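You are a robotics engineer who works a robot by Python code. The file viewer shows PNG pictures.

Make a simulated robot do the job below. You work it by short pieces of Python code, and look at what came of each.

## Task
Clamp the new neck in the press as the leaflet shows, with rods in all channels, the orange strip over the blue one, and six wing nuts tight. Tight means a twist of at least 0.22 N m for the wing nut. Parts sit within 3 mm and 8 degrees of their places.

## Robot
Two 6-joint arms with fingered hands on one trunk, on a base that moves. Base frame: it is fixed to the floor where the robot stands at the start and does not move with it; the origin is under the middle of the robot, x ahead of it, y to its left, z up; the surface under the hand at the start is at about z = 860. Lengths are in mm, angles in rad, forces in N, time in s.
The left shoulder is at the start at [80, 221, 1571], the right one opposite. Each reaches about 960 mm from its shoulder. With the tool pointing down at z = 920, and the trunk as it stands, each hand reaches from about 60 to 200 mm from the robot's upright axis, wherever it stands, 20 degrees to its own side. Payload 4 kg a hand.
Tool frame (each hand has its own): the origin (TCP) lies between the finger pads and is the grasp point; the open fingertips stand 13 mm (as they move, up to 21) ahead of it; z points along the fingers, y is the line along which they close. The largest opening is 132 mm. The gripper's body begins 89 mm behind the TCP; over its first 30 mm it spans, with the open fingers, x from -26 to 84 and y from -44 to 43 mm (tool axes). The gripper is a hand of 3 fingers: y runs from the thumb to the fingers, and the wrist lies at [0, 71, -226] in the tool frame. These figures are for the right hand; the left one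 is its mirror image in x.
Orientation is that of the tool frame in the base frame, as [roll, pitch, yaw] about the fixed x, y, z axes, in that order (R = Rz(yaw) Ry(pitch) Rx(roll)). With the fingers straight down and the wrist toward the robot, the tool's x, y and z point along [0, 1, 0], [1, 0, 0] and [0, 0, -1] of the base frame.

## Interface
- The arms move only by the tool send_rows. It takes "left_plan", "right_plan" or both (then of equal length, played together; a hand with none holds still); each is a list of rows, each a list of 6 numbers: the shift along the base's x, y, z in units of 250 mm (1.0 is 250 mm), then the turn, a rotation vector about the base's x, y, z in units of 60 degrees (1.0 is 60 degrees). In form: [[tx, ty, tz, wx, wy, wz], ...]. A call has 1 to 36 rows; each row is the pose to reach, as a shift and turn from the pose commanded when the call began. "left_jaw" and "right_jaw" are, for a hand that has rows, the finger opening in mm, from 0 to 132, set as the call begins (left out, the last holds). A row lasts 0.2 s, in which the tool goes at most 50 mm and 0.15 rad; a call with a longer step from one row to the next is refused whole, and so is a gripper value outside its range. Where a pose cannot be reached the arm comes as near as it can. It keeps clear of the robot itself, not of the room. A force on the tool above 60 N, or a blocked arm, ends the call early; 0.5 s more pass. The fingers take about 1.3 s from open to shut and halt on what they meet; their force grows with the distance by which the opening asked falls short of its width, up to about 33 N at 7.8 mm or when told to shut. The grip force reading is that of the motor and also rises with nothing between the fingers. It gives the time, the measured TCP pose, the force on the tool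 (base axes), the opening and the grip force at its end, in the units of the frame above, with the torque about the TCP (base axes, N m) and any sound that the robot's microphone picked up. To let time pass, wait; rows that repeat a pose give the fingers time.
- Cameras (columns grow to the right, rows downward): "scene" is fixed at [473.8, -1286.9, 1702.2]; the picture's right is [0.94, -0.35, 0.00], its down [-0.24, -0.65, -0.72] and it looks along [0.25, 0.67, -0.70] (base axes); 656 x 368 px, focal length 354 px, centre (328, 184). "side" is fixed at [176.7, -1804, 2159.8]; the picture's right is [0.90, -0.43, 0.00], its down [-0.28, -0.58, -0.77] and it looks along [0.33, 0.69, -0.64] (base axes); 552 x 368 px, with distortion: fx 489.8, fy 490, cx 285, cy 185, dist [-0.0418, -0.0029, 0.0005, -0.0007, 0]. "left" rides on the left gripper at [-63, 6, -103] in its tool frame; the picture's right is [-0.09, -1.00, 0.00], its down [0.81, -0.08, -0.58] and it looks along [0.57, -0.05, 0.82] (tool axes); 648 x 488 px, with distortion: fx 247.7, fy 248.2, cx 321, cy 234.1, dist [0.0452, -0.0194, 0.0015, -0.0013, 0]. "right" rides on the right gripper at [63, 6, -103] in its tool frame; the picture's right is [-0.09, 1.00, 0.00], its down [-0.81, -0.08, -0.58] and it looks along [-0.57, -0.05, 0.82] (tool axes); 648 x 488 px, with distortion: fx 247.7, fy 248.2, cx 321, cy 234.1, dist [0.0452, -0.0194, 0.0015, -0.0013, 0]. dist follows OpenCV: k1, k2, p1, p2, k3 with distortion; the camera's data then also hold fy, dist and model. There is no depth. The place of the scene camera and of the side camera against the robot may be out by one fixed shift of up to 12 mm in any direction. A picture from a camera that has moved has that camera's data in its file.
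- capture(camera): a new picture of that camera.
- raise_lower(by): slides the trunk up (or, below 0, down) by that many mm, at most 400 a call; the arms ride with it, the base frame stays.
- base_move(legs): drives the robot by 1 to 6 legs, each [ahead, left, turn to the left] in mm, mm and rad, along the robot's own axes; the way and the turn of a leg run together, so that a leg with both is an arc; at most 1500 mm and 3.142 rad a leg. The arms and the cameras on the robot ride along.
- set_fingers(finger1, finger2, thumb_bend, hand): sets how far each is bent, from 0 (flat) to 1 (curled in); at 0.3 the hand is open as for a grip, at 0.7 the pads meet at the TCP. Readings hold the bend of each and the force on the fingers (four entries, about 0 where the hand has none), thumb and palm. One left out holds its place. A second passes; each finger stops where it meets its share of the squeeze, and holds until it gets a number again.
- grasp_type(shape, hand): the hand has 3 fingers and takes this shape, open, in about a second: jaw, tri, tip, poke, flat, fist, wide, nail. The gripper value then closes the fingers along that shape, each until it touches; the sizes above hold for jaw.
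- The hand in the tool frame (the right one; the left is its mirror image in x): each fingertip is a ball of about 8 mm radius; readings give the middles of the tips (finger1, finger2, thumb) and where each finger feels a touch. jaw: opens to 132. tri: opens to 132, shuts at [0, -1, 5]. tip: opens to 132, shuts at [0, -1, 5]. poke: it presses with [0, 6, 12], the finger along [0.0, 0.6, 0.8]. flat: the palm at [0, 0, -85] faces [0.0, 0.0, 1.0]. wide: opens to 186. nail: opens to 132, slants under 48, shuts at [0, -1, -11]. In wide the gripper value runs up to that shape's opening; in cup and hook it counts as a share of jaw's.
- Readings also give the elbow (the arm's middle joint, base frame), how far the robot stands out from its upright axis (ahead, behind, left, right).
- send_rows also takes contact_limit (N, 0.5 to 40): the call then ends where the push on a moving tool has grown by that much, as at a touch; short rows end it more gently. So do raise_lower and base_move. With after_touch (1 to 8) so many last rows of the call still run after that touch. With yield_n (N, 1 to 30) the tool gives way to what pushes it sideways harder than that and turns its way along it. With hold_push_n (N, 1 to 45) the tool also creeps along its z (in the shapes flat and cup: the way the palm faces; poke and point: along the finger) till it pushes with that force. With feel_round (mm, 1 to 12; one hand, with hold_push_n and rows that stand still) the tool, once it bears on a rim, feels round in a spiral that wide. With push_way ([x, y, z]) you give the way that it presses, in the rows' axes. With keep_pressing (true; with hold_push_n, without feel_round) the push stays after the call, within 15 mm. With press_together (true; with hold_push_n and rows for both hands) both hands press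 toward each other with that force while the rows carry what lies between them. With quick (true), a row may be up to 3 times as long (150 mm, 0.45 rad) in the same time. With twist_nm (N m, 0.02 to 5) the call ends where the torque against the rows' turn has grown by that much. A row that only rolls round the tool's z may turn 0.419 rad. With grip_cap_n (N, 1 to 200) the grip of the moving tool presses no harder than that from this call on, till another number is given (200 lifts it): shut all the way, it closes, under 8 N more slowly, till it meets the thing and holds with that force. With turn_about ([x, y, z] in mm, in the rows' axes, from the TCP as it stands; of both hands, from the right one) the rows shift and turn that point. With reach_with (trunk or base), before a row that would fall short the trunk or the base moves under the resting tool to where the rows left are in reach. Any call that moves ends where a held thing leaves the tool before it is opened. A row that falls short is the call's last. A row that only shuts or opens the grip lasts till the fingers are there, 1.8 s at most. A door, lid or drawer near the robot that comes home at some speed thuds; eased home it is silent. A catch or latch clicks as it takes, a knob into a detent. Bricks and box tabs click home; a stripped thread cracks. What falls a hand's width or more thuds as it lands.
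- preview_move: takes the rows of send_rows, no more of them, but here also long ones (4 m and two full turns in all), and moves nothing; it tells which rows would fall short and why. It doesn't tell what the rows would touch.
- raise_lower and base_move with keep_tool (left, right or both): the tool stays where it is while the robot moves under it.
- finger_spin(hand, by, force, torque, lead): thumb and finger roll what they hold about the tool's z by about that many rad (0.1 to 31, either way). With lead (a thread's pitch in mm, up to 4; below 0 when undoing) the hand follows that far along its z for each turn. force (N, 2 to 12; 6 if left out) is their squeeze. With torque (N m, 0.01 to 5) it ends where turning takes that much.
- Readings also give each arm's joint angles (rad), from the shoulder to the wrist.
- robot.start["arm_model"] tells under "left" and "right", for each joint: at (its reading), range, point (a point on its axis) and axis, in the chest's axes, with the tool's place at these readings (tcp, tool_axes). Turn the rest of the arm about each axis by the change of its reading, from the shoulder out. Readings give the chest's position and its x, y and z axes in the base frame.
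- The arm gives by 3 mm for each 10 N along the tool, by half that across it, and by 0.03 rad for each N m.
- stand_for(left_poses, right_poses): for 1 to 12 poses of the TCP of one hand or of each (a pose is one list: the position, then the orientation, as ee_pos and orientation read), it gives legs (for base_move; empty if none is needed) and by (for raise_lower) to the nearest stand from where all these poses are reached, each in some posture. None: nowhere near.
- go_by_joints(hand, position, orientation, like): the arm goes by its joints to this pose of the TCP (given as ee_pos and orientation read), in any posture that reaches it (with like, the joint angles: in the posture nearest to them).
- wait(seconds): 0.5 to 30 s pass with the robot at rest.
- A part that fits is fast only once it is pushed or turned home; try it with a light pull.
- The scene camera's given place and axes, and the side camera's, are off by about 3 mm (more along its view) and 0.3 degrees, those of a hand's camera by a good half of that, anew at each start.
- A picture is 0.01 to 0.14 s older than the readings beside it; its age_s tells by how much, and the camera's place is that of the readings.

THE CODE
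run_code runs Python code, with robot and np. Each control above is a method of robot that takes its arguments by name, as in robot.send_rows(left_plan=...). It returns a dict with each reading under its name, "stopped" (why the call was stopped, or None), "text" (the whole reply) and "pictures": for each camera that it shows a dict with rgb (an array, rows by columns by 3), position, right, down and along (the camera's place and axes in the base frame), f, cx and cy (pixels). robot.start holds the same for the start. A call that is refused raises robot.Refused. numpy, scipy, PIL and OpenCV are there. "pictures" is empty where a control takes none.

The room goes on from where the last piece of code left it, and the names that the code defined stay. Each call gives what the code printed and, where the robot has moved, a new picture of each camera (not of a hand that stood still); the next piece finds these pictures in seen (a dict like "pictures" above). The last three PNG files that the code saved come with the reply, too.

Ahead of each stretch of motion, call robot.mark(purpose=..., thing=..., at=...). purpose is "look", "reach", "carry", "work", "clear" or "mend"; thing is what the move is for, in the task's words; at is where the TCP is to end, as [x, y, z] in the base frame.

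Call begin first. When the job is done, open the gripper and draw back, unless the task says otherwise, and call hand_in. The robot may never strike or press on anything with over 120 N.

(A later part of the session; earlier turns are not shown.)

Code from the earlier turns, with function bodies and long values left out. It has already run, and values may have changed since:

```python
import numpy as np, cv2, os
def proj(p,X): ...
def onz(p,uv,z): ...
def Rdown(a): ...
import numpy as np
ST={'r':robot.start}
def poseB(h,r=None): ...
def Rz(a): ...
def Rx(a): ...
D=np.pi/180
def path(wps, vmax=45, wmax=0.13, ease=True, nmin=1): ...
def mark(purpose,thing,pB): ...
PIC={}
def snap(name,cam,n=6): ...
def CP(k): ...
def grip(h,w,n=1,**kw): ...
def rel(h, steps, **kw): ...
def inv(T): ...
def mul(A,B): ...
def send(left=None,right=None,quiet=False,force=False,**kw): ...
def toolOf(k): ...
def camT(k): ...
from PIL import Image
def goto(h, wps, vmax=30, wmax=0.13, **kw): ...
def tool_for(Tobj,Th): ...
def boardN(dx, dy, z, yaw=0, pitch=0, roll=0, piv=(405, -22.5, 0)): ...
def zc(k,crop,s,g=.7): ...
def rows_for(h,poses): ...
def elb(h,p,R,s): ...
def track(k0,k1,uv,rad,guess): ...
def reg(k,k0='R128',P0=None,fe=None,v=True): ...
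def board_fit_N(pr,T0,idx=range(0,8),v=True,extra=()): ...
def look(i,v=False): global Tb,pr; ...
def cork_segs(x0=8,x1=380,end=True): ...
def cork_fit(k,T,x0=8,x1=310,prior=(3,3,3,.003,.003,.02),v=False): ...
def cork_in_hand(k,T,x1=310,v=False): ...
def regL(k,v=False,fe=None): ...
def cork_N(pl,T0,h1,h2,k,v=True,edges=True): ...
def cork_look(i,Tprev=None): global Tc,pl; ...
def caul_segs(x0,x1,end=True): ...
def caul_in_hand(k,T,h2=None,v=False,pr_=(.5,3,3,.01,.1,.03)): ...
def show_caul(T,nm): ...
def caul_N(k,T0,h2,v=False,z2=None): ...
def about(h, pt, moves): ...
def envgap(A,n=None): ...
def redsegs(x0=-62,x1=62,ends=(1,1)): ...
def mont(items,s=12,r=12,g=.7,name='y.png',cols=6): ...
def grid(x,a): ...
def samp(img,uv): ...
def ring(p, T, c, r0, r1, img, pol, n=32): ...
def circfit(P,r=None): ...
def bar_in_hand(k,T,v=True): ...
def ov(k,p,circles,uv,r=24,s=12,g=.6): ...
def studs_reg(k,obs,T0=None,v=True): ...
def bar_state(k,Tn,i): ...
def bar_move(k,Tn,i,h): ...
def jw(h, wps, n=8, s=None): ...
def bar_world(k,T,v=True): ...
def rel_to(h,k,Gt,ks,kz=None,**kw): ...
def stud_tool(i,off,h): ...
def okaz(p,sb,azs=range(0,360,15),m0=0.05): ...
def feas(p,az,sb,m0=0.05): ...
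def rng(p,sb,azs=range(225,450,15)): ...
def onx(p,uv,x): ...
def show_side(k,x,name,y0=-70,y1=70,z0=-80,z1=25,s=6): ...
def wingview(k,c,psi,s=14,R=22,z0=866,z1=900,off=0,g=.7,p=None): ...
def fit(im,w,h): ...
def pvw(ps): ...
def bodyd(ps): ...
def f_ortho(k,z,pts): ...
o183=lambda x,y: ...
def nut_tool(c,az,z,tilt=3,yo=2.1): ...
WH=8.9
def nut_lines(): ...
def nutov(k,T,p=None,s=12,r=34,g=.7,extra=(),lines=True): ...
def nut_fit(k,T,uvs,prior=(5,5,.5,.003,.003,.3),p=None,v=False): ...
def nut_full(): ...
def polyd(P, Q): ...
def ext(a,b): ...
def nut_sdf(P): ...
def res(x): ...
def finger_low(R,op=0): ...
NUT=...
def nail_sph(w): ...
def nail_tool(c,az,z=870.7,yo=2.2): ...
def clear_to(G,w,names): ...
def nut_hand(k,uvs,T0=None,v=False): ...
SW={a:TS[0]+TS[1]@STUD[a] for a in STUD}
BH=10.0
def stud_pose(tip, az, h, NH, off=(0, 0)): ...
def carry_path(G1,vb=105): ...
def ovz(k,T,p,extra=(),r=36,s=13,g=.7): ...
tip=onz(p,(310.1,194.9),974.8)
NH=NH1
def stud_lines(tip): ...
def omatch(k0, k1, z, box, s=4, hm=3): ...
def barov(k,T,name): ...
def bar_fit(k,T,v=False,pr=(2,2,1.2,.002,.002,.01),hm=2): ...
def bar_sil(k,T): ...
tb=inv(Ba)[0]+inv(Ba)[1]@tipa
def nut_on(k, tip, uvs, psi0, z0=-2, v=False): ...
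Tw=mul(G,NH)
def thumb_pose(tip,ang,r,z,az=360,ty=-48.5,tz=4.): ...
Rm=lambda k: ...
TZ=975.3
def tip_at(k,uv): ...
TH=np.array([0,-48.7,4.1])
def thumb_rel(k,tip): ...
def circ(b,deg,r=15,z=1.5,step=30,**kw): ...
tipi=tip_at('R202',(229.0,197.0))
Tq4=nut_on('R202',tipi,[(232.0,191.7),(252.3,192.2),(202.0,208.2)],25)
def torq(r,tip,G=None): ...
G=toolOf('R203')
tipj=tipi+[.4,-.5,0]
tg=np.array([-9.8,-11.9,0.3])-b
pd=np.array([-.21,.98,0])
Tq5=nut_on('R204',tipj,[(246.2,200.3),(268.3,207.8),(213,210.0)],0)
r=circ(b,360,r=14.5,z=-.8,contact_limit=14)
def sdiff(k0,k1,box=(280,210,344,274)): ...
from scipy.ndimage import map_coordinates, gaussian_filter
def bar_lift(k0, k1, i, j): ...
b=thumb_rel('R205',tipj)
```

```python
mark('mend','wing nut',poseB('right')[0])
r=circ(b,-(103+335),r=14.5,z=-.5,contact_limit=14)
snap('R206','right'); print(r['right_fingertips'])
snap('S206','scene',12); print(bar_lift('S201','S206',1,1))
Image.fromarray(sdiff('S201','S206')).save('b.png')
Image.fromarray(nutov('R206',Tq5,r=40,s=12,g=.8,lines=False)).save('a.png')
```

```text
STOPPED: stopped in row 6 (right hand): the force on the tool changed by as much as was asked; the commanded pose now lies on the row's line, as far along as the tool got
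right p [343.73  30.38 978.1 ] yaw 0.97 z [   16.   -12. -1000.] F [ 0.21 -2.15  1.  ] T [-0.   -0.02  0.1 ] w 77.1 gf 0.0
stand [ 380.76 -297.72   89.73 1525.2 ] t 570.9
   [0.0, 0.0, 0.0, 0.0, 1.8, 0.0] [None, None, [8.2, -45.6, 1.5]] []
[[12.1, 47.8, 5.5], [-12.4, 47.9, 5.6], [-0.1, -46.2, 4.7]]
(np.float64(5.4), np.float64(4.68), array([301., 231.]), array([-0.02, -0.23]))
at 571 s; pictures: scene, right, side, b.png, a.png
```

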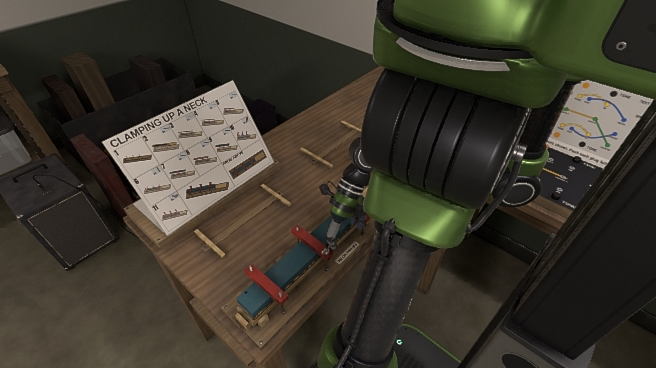

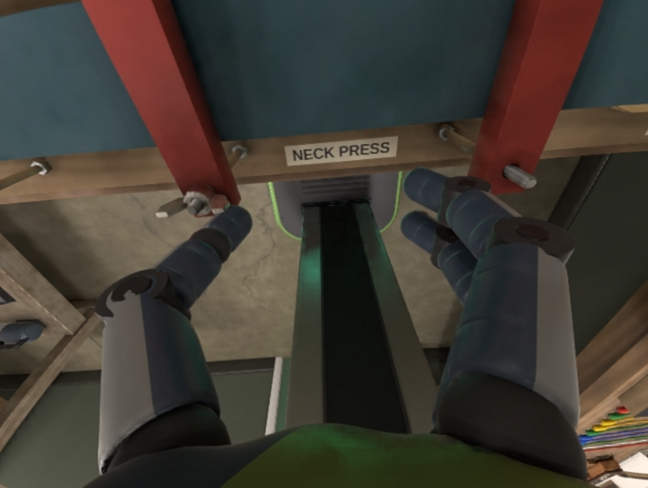

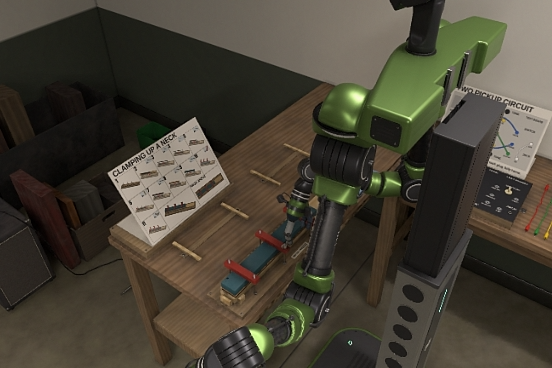

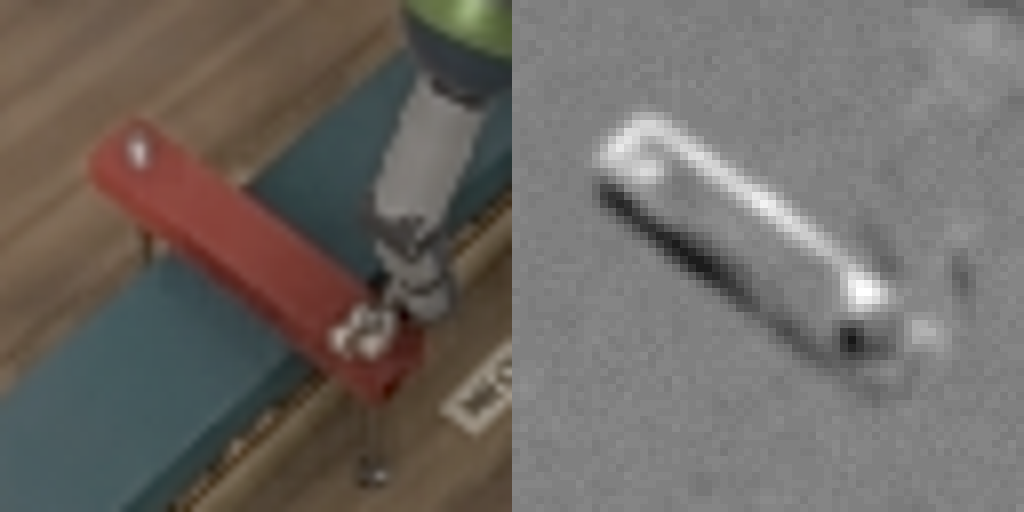

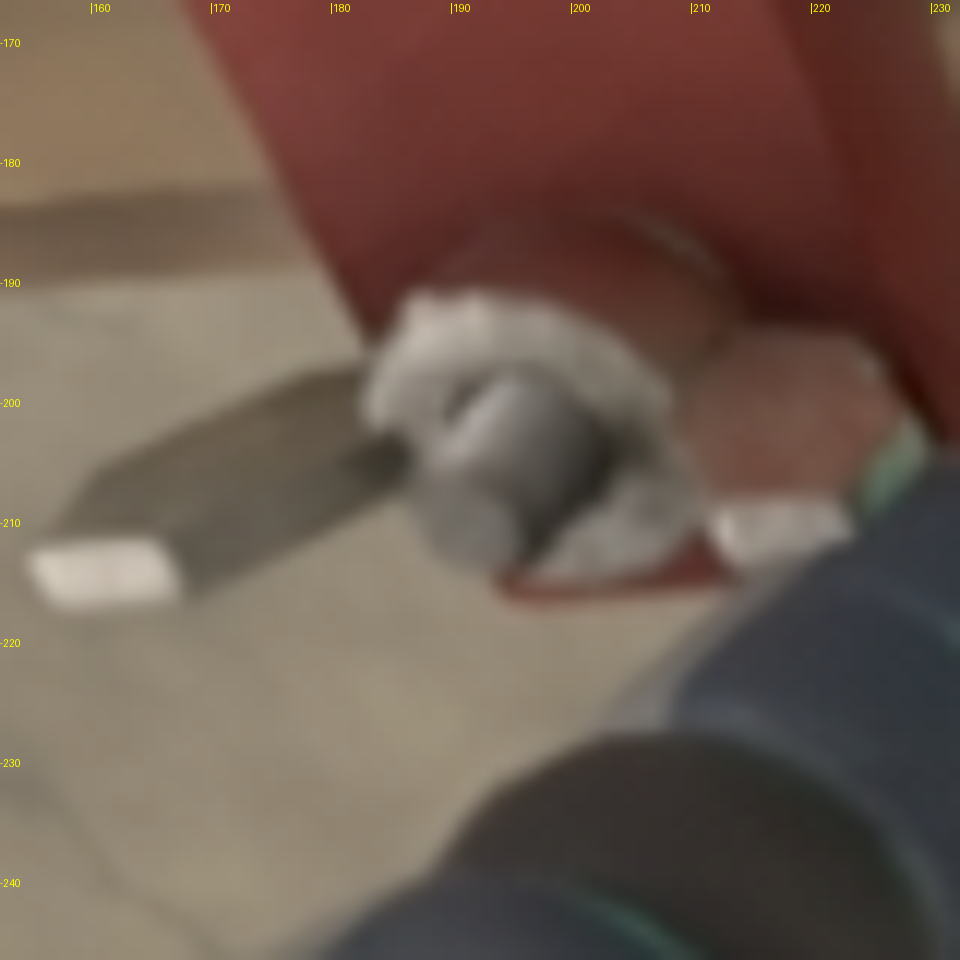

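```python
tipk=tip_at('R206',(191.3,210.3)); print(tipk)
Tq6=nut_on('R206',tipk,[(196.8,202.8),(217.3,210.5),(161,214.3)],0)
G=toolOf('R206'); b=G[0]+G[1]@TH-tipk; print(b)
tg=np.array([12.5,-9.8,-.5])-b; pd=np.array([0,1.,0]); print(tg)
r=rel('right',[tg-pd*.5,tg+pd*1.5,tg+pd*3]+[tg+pd*4]*4)
snap('R207','right'); torq(r,tipk,toolOf('R207')); print(r['right_fingertips'],r['right_finger forces'])
Image.fromarray(nutov('R207',Tq6,r=40,s=12,g=.8)).save('a.png')
```

```text
[281.59  38.46 975.3 ]
R206 boss top - tip -6.74  gap over bar -0.74  psi -0.6  off [-0.    0.19] res [-0.5  1.4 -0.4 -0.2  0.9 -0.8 -0.   0.8]
[ 13.84 -10.59  -2.41]
[-1.34  0.79  1.91]
right p [342.66  32.42 980.1 ] yaw 0.97 z [   16.   -10. -1000.] F [ 2.37 -3.42 -0.1 ] T [-0.02 -0.04  0.17] w 79.6 gf 0.1
stand [ 381.18 -300.55   89.75 1524.8 ] t 572.9
  meanF [ 1.85 -3.65  0.45]
F [ 1.8 -3.7  0.4]  axis torque (F/T) -0.038  by touch -0.032 at [ 9.3 -1.2 -2.1]
[[12.1, 47.8, 5.5], [-12.4, 47.9, 5.6], [-0.3, -49.0, 4.3]] [0.0, 0.1, 0.0, 0.1, 4.6, 0.0]
at 573 s; pictures: scene, side, a.png
```

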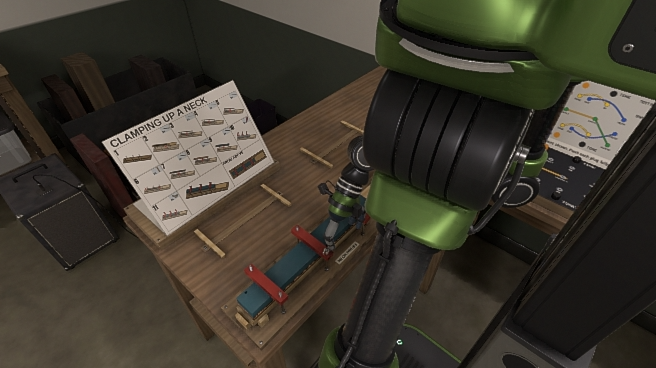

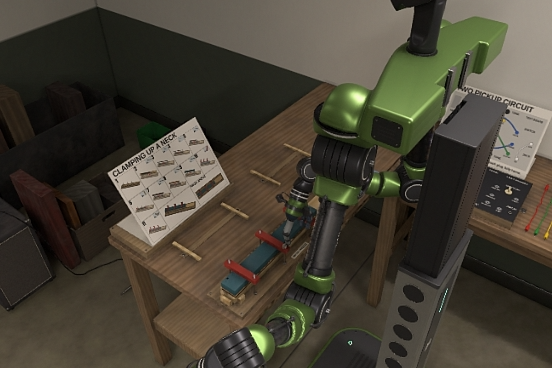

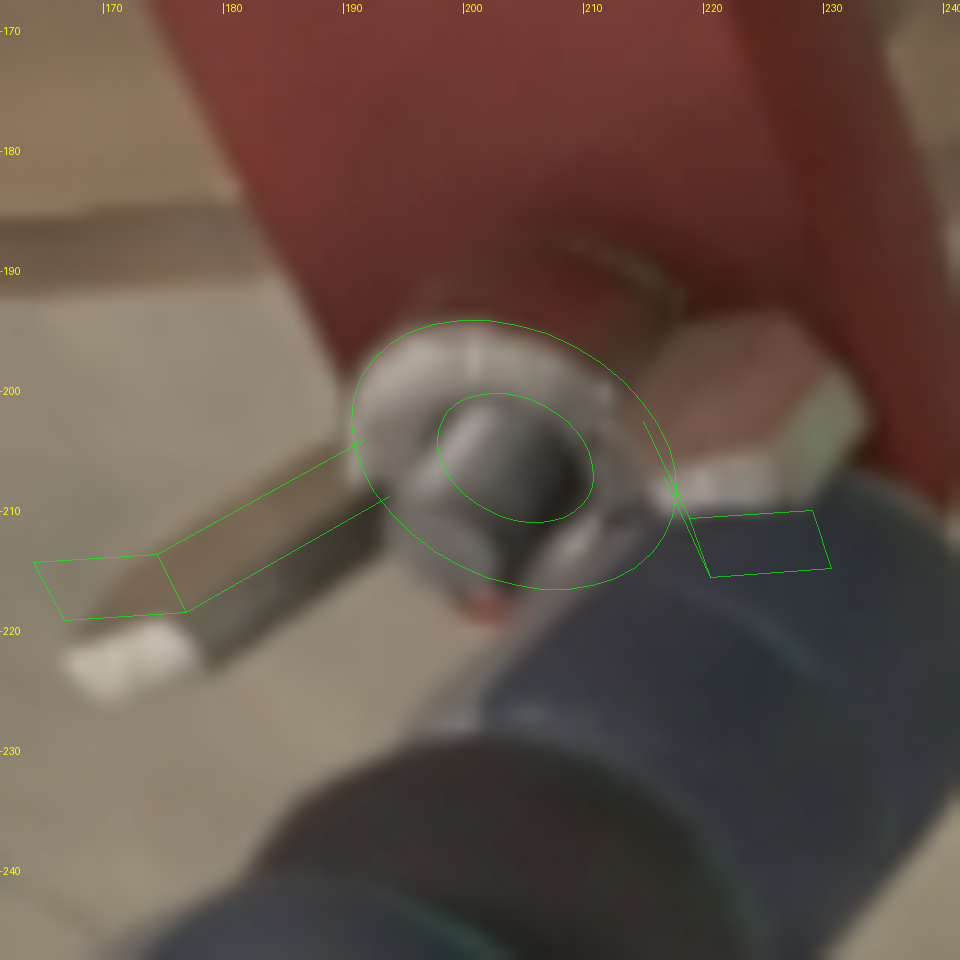

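```python
b=thumb_rel('R207',tipk)
r=circ(b,-320,r=15,z=-2,contact_limit=20)
snap('R208','right'); print(r['right_fingertips'])
snap('S208','scene',12); print(bar_lift('S201','S208',1,1))
Image.fromarray(sdiff('S201','S208')).save('b.png')
Image.fromarray(nutov('R208',Tq6,r=40,s=12,g=.8,lines=False)).save('a.png')
```

```text
thumb rel tip [11.8 -7.6  0. ] r 14.1 ang -33
right p [331.78  27.12 978.2 ] yaw 0.68 z [   13.    -9. -1000.] F [-4.13 -0.52  1.1 ] T [-0.03  0.03  0.1 ] w 81.1 gf 0.1
stand [ 379.9  -299.75   89.76 1524.5 ] t 576.9
   [0.1, 0.1, 0.0, 0.1, 4.4, 0.1] [None, None, [4.9, -46.5, 5.5]] []
[[12.1, 47.8, 5.5], [-12.4, 47.9, 5.6], [0.4, -51.0, 4.1]]
(np.float64(1.55), np.float64(1.66), array([301., 231.]), array([-0.02, -0.23]))
at 578 s; pictures: scene, right, side, b.png, a.png
```

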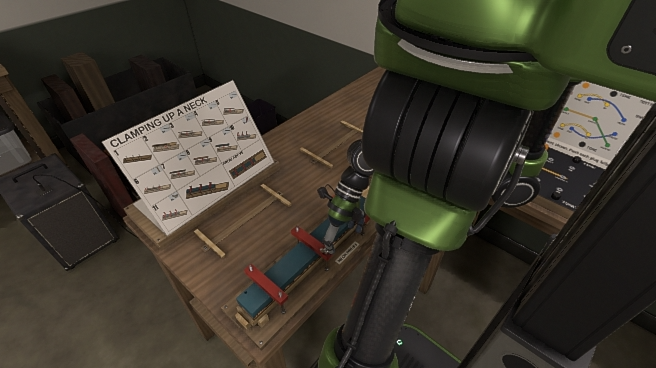

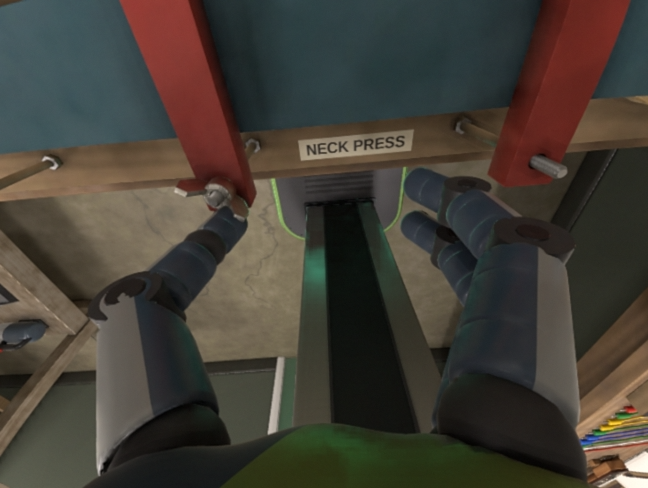

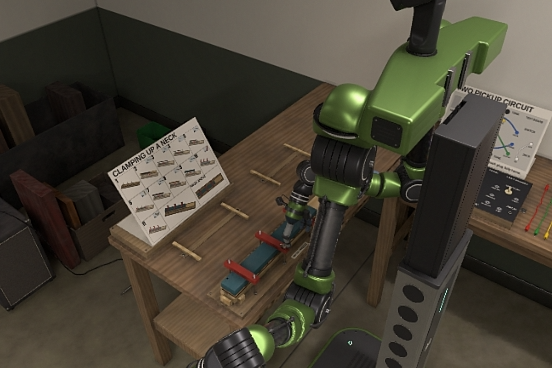

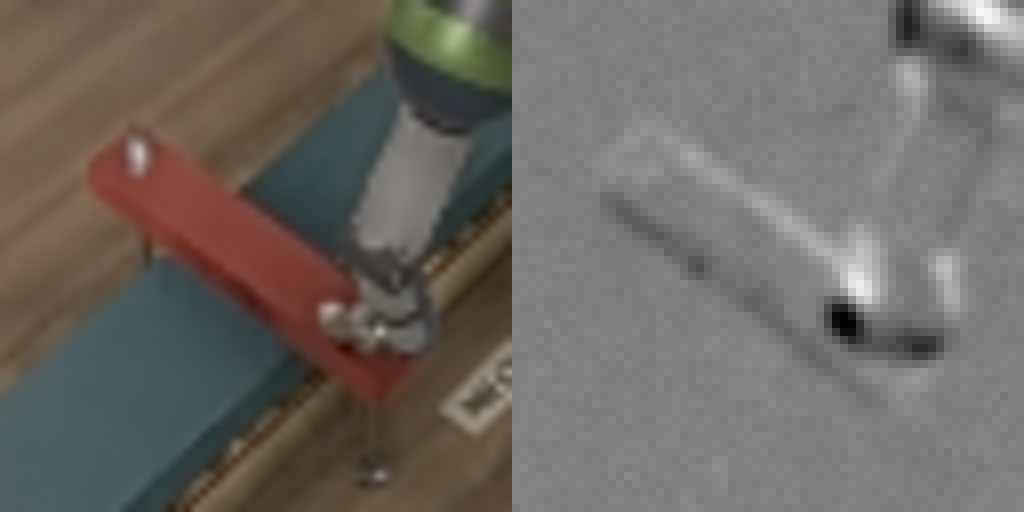

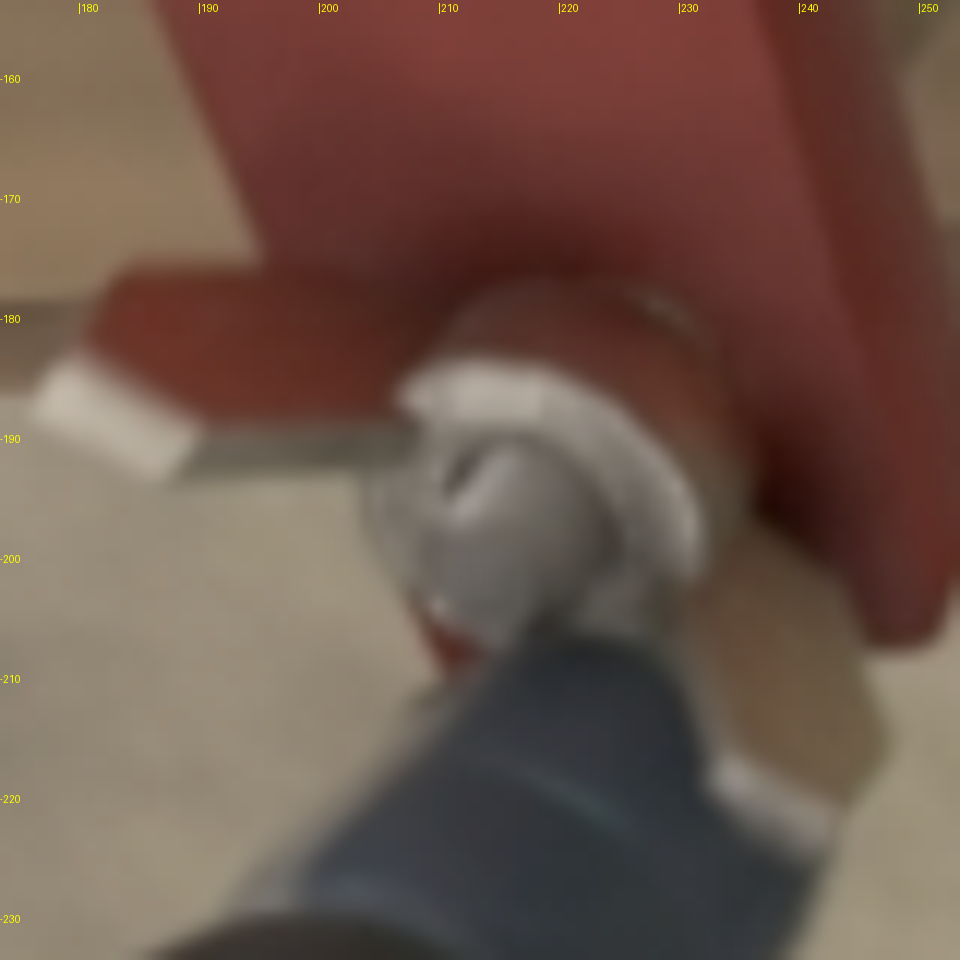

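```python
from scipy.optimize import minimize
def nut_mask(p,T,x0,y0,n,s=4):
    M=np.zeros((n*s,n*s),np.float32); t=np.linspace(0,2*np.pi,40)
    def fill(L,v): 
        uv=(proj(p,T[0]+np.array(L,float)@T[1].T)-[x0,y0]+.5)*s-.5; m=np.zeros(M.shape,np.uint8); cv2.fillPoly(m,[np.round(uv*16).astype(np.int32)],255,cv2.LINE_AA,4); m=m/255.; M[:]=M*(1-m)+v*m
    fill(np.c_[6.45*np.cos(t),6.45*np.sin(t),0*t],1); fill(np.c_[3.4*np.cos(t),3.4*np.sin(t),0*t],0)
    for g in (1,-1):
        fill([[g*10.8,1.25,WH],[g*10.8,-1.25,WH],[g*6,-1.25,0],[g*6,1.25,0]],.8)
        fill([[g*10.8,1.25,WH],[g*15.6,1.25,WH],[g*15.6,-1.25,WH],[g*10.8,-1.25,WH]],1)
    return cv2.GaussianBlur(cv2.resize(M,(n,n),interpolation=cv2.INTER_AREA),(0,0),.8)
def nut_tray(k,name,z=883.8,upd_=True):
    p=CP(k); c=NUT[name]; uv=proj(p,np.array([c[0],c[1],z+3])); n=100; x0,y0=int(uv[0])-50,int(uv[1])-50
    im=np.pad(PIC[k]['rgb'],((60,60),(60,60),(0,0)),'edge')[y0+60:y0+60+n,x0+60:x0+60+n].astype(np.float32); f=im[...,0]-.8*im[...,2]
    f=cv2.GaussianBlur(f,(0,0),.5)
    def cost(x,bl=0):
        M=nut_mask(p,(np.array([x[0],x[1],z]),Rz(x[2]*4*D)),x0,y0,n); F_=f
        W=cv2.GaussianBlur(M,(0,0),3)>.03; a=M[W]-M[W].mean(); b=F_[W]-F_[W].mean(); return -(a@b)/np.sqrt((a@a)*(b@b))
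    best=min(((cost([c[0]+i,c[1]+j,c[2]/4]),i,j) for i in np.arange(-3,3.1,1.5) for j in np.arange(-3,3.1,1.5)))
    x=np.array([c[0]+best[1],c[1]+best[2],c[2]/4]); so=minimize(cost,x,method='Nelder-Mead',options=dict(initial_simplex=np.vstack([x,x+np.eye(3)*.8]),xatol=.02,fatol=1e-4))
    x=so.x; print(k,name,np.round([x[0],x[1],x[2]*4],2),'corr %.2f'%-so.fun)
    if upd_: NUT[name]=(x[0],x[1],x[2]*4)
    return np.array([x[0],x[1],z]),Rz(x[2]*4*D)
for n in 'CBAF': nut_tray('R190',n,upd_=False)
for n in 'BAFD': nut_tray('R191',n,upd_=False)
for n in 'BAFD': nut_tray('R192',n,upd_=False)
print(NUT)
```

```text
R190 C [840.59  45.85  17.54] corr 0.96
R190 B [841.98  85.63   0.14] corr 0.93
R190 A [833.04 115.56   0.78] corr 0.93
R190 F [884.94  78.18  14.3 ] corr 0.94
R191 B [843.26  85.86   0.08] corr 0.91
R191 A [834.23 115.79   0.55] corr 0.92
R191 F [886.07  78.23  14.2 ] corr 0.92
R191 D [792.63  57.84  12.42] corr 0.94
R192 B [842.52  86.12   0.1 ] corr 0.91
R192 A [833.5  116.4    0.98] corr 0.91
R192 F [885.88  78.41  14.38] corr 0.91
R192 D [791.2   57.63  12.16] corr 0.90
{'C': (np.float64(840.6388090578522), np.float64(45.93469915946421), np.float64(17.528413240737247)), 'B': (842.7, 86.1, 0.4), 'A': (833.6, 116.4, 0.8), 'D': (792.0, 58.0, 12.2), 'F': (886.0, 78.8, 15), 'E': (785.3, 103.5, 100)}
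at 578 s; pictures: none, as the robot has not moved
```

```python
def azof(R):
    a=np.degrees(np.arctan2(R[1,1],R[0,1]))%360; return a+360*(a<200)
def fetch_path(G1,vb=110):
    p0,R0=poseB('right'); a0,a1=azof(R0),azof(G1[1]); A=lambda k:Rdown((a0+(a1-a0)*k)*D); um=max(660,p0[0]+150)
    wps=[(np.array([(p0[0]+um)/2,(p0[1]+vb)/2+8,1008.]),A(.25)),(np.array([um,vb,990.]),A(.6)),(np.array([G1[0][0]-35,(G1[0][1]*2+vb)/3,935]),A(.93)),(G1[0]+[0,0,18],G1[1])]
    ps=path([poseB('right')]+wps,46,.14); return ps+[(G1[0]+[0,0,7],G1[1]),G1]
def lift(dz=24,what='wing nut'):
    mark('clear',what,poseB('right')[0]+[0,0,dz]); return goto('right',[(poseB('right')[0]+[0,0,dz],poseB('right')[1])],vmax=16)
def fetch(name,az,w,yo,k):
    G1=nail_tool(NUT[name],az,z=888,yo=yo); ps=fetch_path(G1); t=pvw(ps); print(len(ps),min(bodyd(ps)),t)
    assert 'every row' in t
    mark('reach','wing nut',G1[0]); r=send(right=ps,right_jaw=w); print(r['stopped'],r['right_fingertips'])
    snap(k,'right'); T=nut_tray(k,name); G=toolOf(k); print('nut in tool',mul(inv(G),T)[0])
    Image.fromarray(nutov(k,T,r=44,s=7)).save('a.png'); return T
lift()
TF=fetch('F',285,18,2,'R209')
```

```text
right p [ 334.5    26.69 1002.9 ] yaw 0.63 z [   18.    -9. -1000.] F [-0.41 -0.12  0.2 ] T [0.   0.01 0.  ] w 80.7 gf 0.0
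stand [ 382.01 -299.63   89.75 1523.8 ] t 578.7
17 291 every row is in reach
right p [885.27  78.82 887.9 ] yaw -75.01 z [   -6.     1. -1000.] F [-0.02 -0.67  1.1 ] T [ 0.01 -0.02  0.03] w 18.1 gf 0.1
stand [ 381.93 -299.14   89.75 1523.8 ] t 582.7
None [[12.7, 16.8, -10.7], [-12.0, 17.5, -9.9], [0.1, -18.4, -12.0]]
R209 F [886.76  79.03  14.48] corr 0.92
nut in tool [0.76 1.36 3.67]
at 583 s; pictures: scene, right, side, a.png
```

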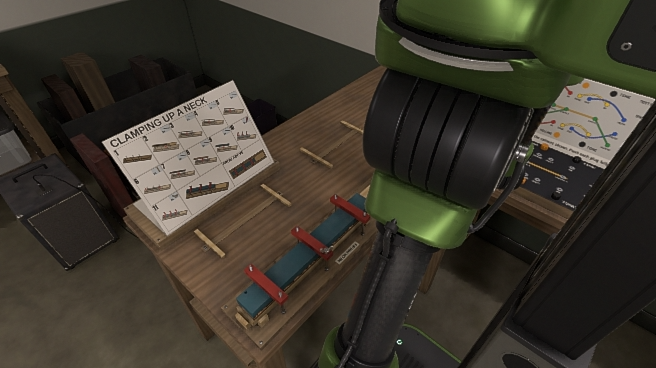

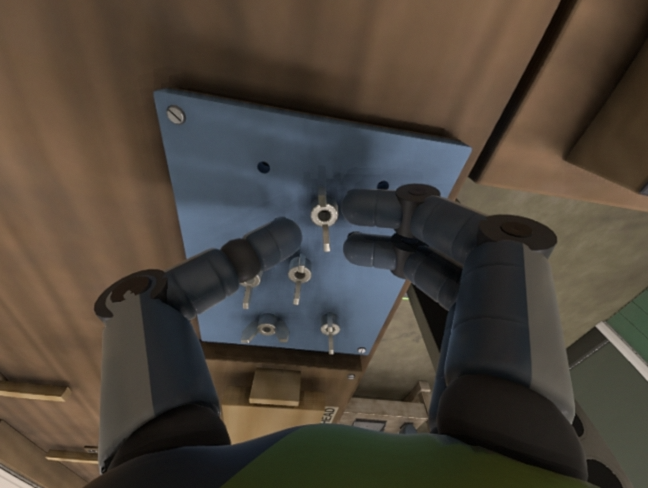

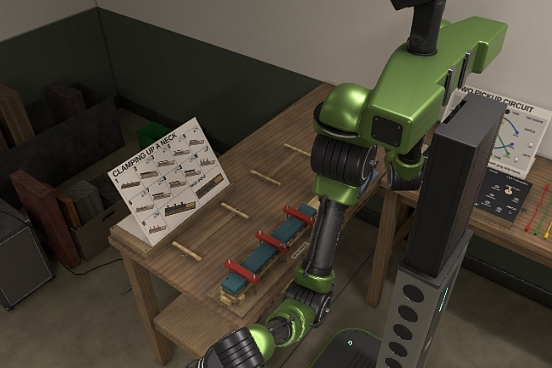

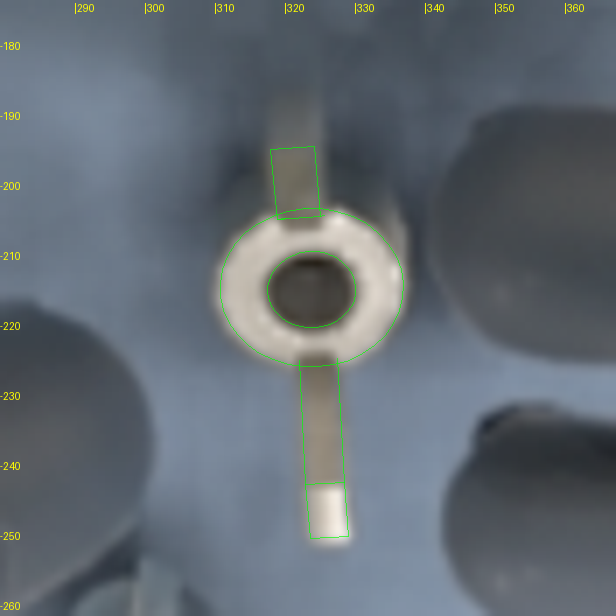

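```python
def pick(k_prev,T,k,x=1.0,y=1.8,dyaw=0):
    G=toolOf(k_prev); n=mul(inv(G),T)[0]; d=G[1]@np.array([n[0]-x,n[1]-y,0]); d=d[:2]; h=n[2]+11.7; print('shift',d,'down',h)
    mark('reach','wing nut',poseB('right')[0]+[d[0],d[1],-h])
    zs=[h*.25,h*.55,h-3.2,h-1.5,h,h+1.3,h+2.6,h+4]
    r=rel('right',[[d[0],d[1],-z,0,0,dyaw*D] for z in zs],contact_limit=2.5)
    snap(k+'a','right',3); print('nut in tool',mul(inv(toolOf(k+'a')),T)[0], r['right_finger forces'])
    assert 870<poseB('right')[0][2]<874.2
    r=grip('right',0,n=2,grip_cap_n=6.5,hold_push_n=3)
    snap(k,'right'); Image.fromarray(nutov(k,NH0,p=camT(k),r=44,s=10)).save('a.png')
NH0=(np.array([1.32,2.69,-11.77]),Rx(np.pi))
pick('R209',TF,'R210')
```

```text
shift [-0.34  0.37] down 15.367009525407365
STOPPED: stopped in row 8 (right hand): the force on the tool changed by as much as was asked; the commanded pose now lies on the row's line, as far along as the tool got
right p [884.49  81.39 872.  ] yaw -75.01 z [   -6.     1. -1000.] F [-0.82 -0.69  2.8 ] T [0.09 0.02 0.01] w 17.5 gf 0.1
stand [ 381.62 -299.08   89.75 1523.8 ] t 584.7
nut in tool [  2.     1.61 -11.79] [0.0, 0.0, 0.0, 0.1, 2.0, 0.0]
right p [886.23  82.73 872.  ] yaw -75.01 z [   -6.     1. -1000.] F [ 0.4 -0.1 -0.1] T [-0.01 -0.02 -0.01] w 5.4 gf 6.9
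stand [ 381.8  -298.95   89.75 1523.8 ] t 585.9
  tips [[12.1, 10.2, -11.3], [-11.7, 10.3, -11.2], [-0.1, -11.0, -13.4]] ff [2.1, 3.4, 0.1, 0.0, 5.9, 0.1] touch [[11.0, 4.0, -10.9], [-10.2, 4.3, -11.0], [0.6, -4.7, -11.5]]
at 586 s; pictures: scene, right, side, a.png
```

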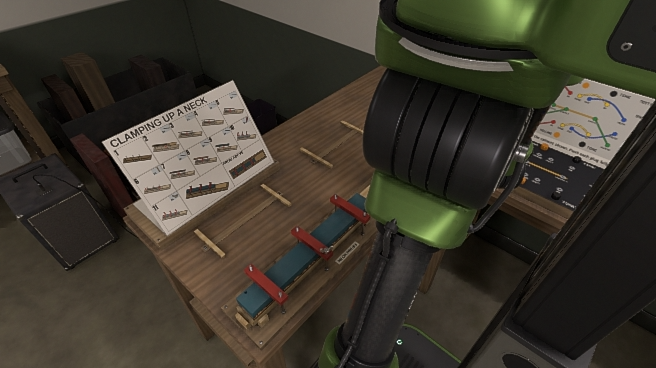

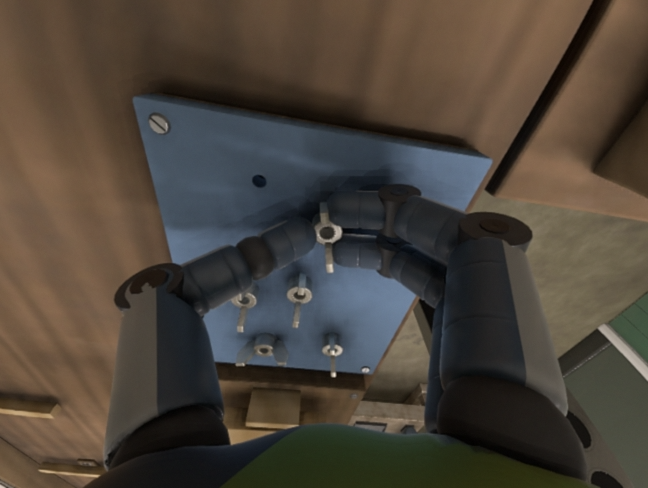

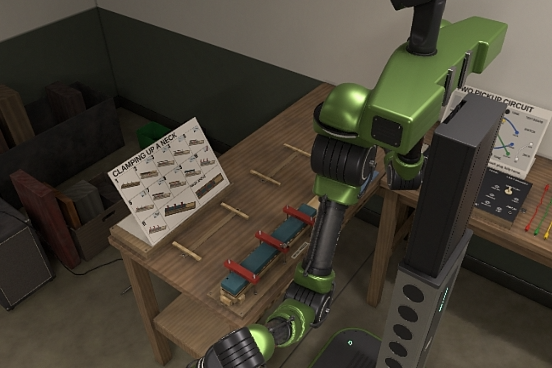

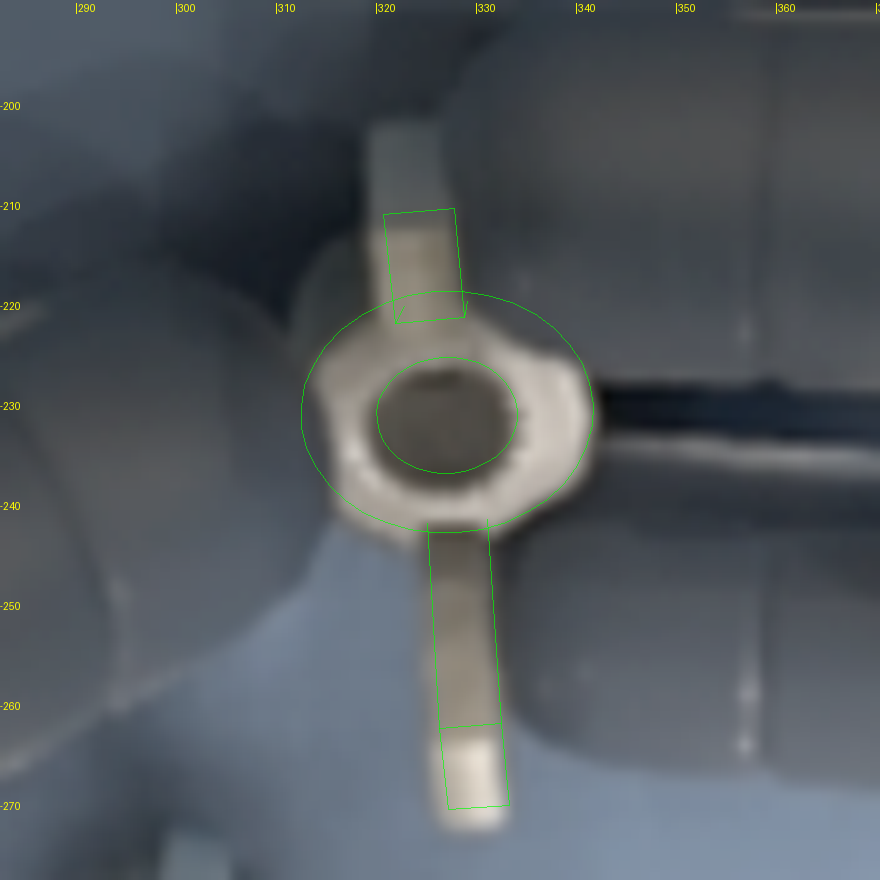

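```python
SW={a:v+[-1.3,-.4,0] for a,v in SW.items()}
for a in SW: SW[a][2]=TZ
def carry(a,az,k):
    GH=stud_pose(SW[a],az,12,NH0,(-8,6)); ps=carry_path(GH,vb=max(105,SW[a][1]-15)); t=pvw(ps); print(len(ps),min(bodyd(ps)),t); assert 'every row' in t
    mark('carry','wing nut',GH[0]); r=send(right=ps); print(r['stopped'],r['right_finger forces'],r['right_fingertips'])
    snap(k,'right'); Tw=mul(toolOf(k),NH0)
    Image.fromarray(nutov(k,(Tw[0]+toolOf(k)[1]@[5,0,0],Tw[1]),r=54,s=9,lines=False,extra=stud_lines(SW[a])[:1])).save('a.png')
carry((1,1),400,'R211')
```

```text
19 323 every row is in reach
right p [287.98 137.01 985.6 ] yaw 40.04 z [   -7.     2. -1000.] F [-0.97  0.52  0.2 ] T [ 0.    0.   -0.02] w 4.3 gf 6.2
stand [ 381.09 -298.8    89.75 1524.3 ] t 590.3
None [2.5, 2.6, 0.0, 0.0, 4.8, 0.1] [[12.1, 10.2, -11.3], [-11.7, 10.3, -11.2], [0.0, -12.0, -12.3]]
at 590 s; pictures: scene, right, side, a.png
```

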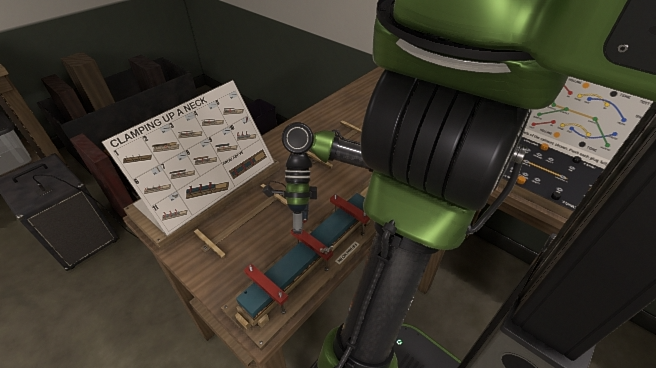

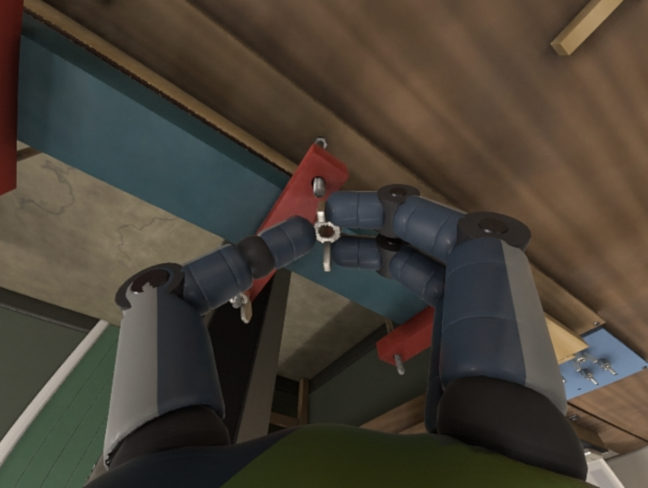

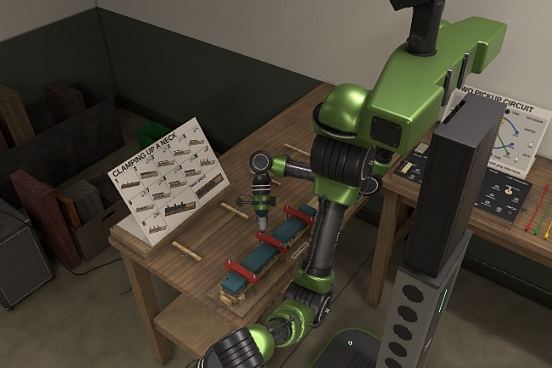

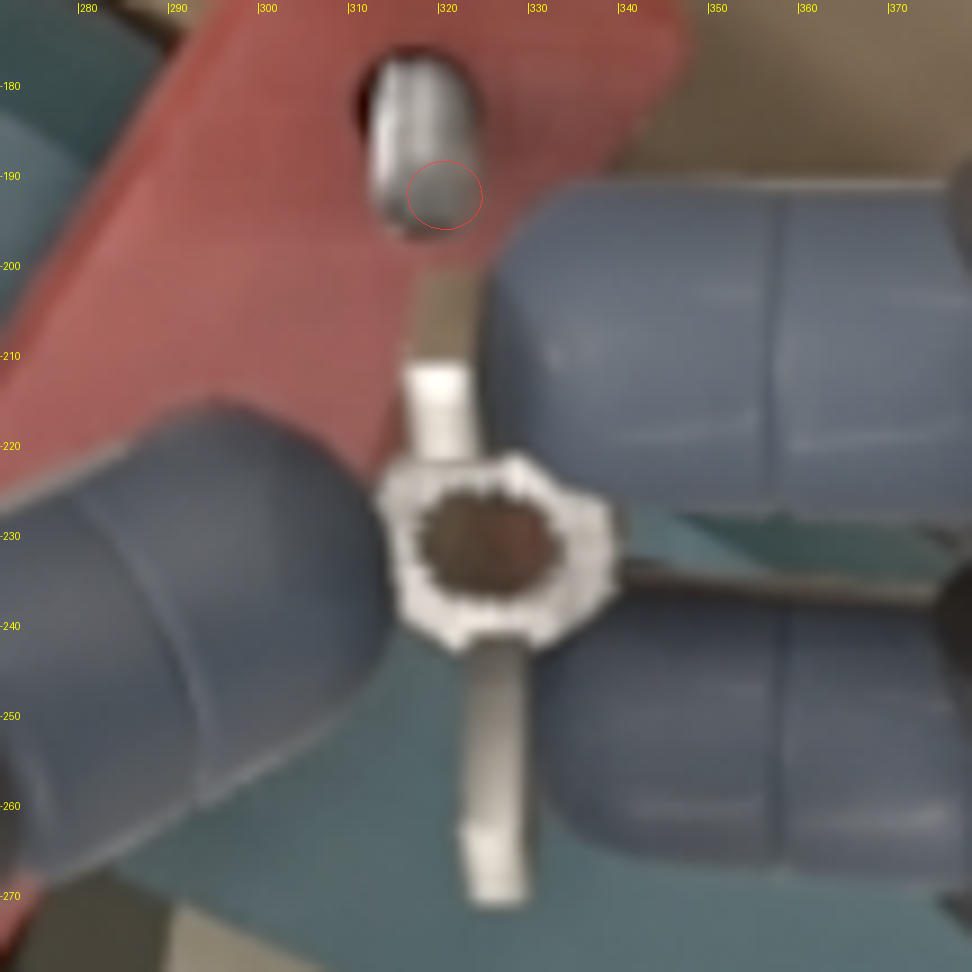

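```python
def aim(k,uvs,uvt,az,k2,h=3.5):
    global NH,tip,Bk,tb
    NH=nut_hand(k,uvs,T0=(np.array([1.5,2.2,-11.2]),Rx(np.pi)))
    i=int(np.argmin([abs(SW[(i,0)][0]-toolOf(k)[0][0]) for i in range(3)]))
    Bk=bar_fit(k,((SW[(i,0)]+SW[(i,1)])/2+[0,0,-16],Rz(np.pi/2)))
    tip=onz(CP(k),uvt,(TZ+Bk[0][2]+16)/2); tb=inv(Bk)[0]+inv(Bk)[1]@onz(CP(k),uvt,Bk[0][2]+16); print('tip',tip,'in bar',tb)
    Gt=stud_pose(tip,az,h,NH); mark('carry','wing nut',Gt[0])
    r=rel_to('right',k,Gt,[.45,.85,1,1],[.2,.6,.9,1])
    return look_on(k2)
def look_on(k):
    global Bk,Tw
    snap(k,'right'); G=toolOf(k); Tw=mul(G,NH); base=Tw[0]+Tw[1]@[0,0,-BH]; Bk=bar_fit(k,Bk); t2=Bk[0]+Bk[1]@tb
    print('base - tip by pose',base-tip,'by bar',base-t2,ST['r']['right_finger forces'])
    Image.fromarray(nutov(k,(Tw[0],Tw[1]),r=60,s=8,extra=stud_lines(t2))).save('a.png'); return base-tip,base-t2
e=aim('R211',[(325.7,230.9),(320.4,216.2),(326.3,266.5)],(318.5,193.3),400,'R212')
```

```text
R211 nut in tool [  1.13   1.98 -11.43] axis [-0.01  0.12  0.99] ypr [-0.28 -0.49 -6.72]
R211 [280.96  88.26 959.65] [90.62  0.01 -0.  ]
tip [280.59 140.83 975.47] in bar [52.64 -0.15 16.01]
move [-8.89  4.55 -7.08] [-4.13  5.01  0.08]
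right p [278.92 139.58 978.8 ] yaw 40.00 z [ -91.  -72. -993.] F [0.78 0.61 0.3 ] T [ 0.03 -0.01  0.  ] w 4.3 gf 6.4
stand [ 380.83 -298.66   89.75 1524.3 ] t 591.6
R212 [281.77  88.49 960.24] [90.77 -0.    0.01]
base - tip by pose [0.65 0.31 4.77] by bar [0.03 0.02 4.  ] [2.5, 2.6, 0.0, 0.0, 4.7, 0.1]
at 592 s; pictures: scene, right, side, a.png
```

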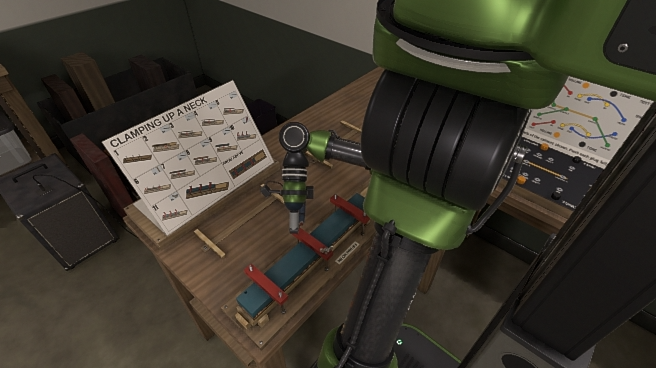

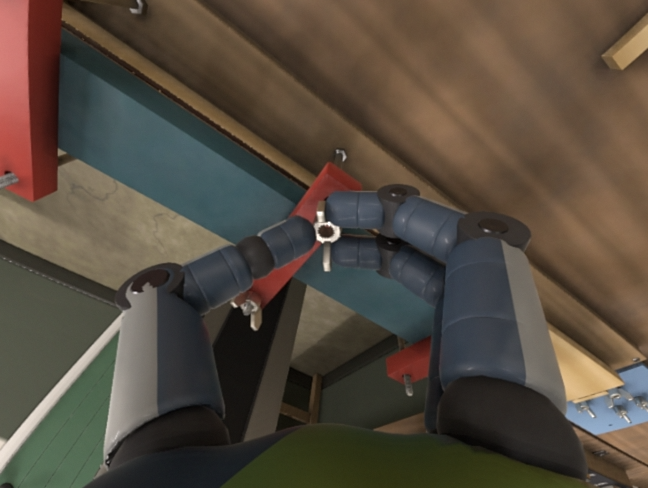

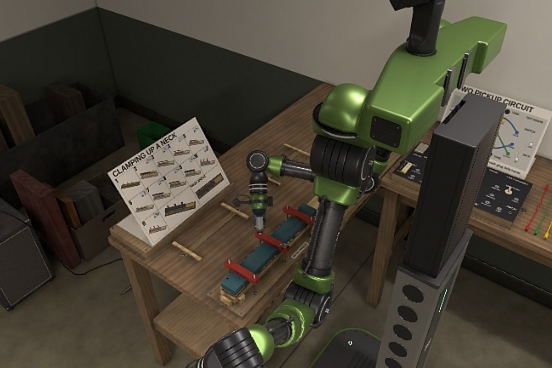

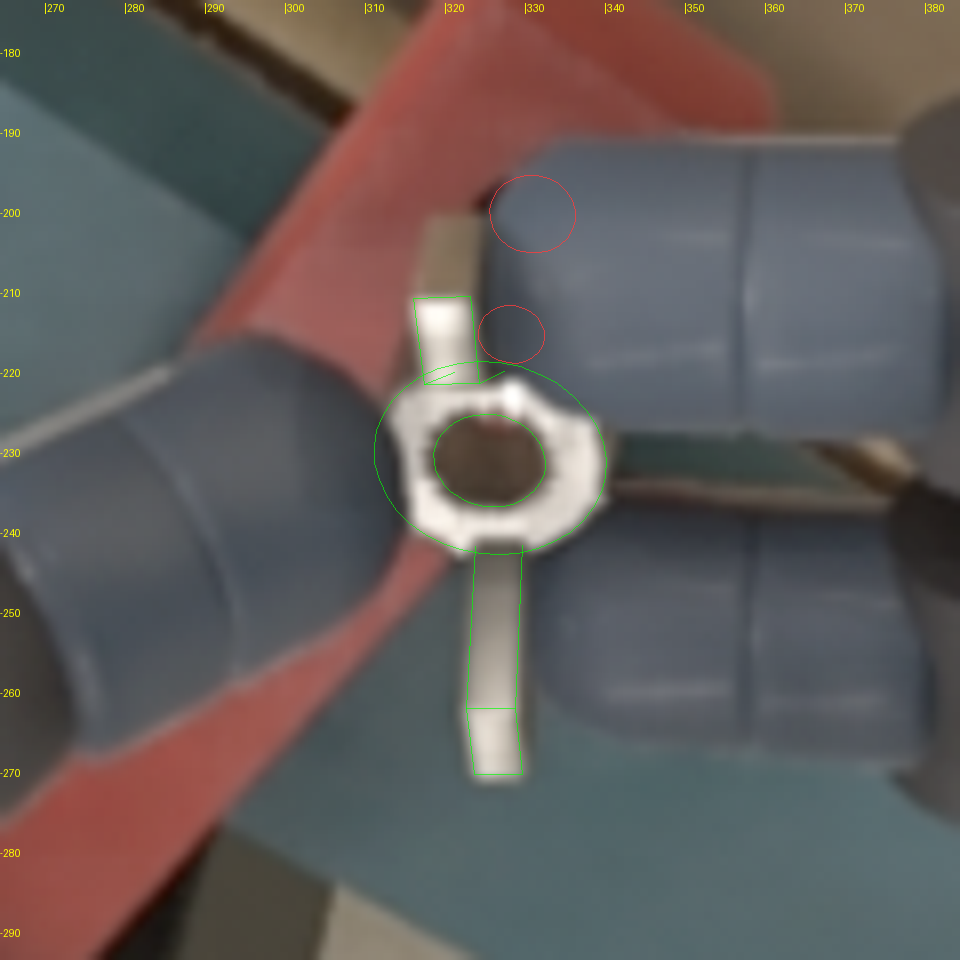

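```python
def slide(e,k,wt=.7):
    m=e[1]*wt+e[0]*(1-wt); h=m[2]; mark('carry','wing nut',poseB('right')[0]-[0,0,h+12])
    r=rel('right',[[-m[0],-m[1],-z] for z in (h*.4,h-1,h+.5,h+2,h+4,h+6.5,h+9,h+10.5,h+11.7,h+12.7,h+13.7)],contact_limit=2.5)
    return look_on(k)
e=slide(e,'R213')
```

```text
STOPPED: stopped in row 10 (right hand): the force on the tool changed by as much as was asked; the commanded pose now lies on the row's line, as far along as the tool got
right p [279.57 140.59 961.6 ] yaw 40.01 z [ -90.  -70. -993.] F [-2.51  1.68 -0.7 ] T [-0.01 -0.03  0.  ] w 4.8 gf 6.5
stand [ 379.47 -297.59   89.76 1524.7 ] t 594.0
R213 [281.3   89.29 960.3 ] [90.64 -0.04  0.02]
base - tip by pose [  0.93   0.9  -11.5 ] by bar [  0.65  -0.19 -12.37] [3.4, 2.5, 0.1, 0.0, 4.9, 0.0]
at 594 s; pictures: scene, right, side, a.png
```

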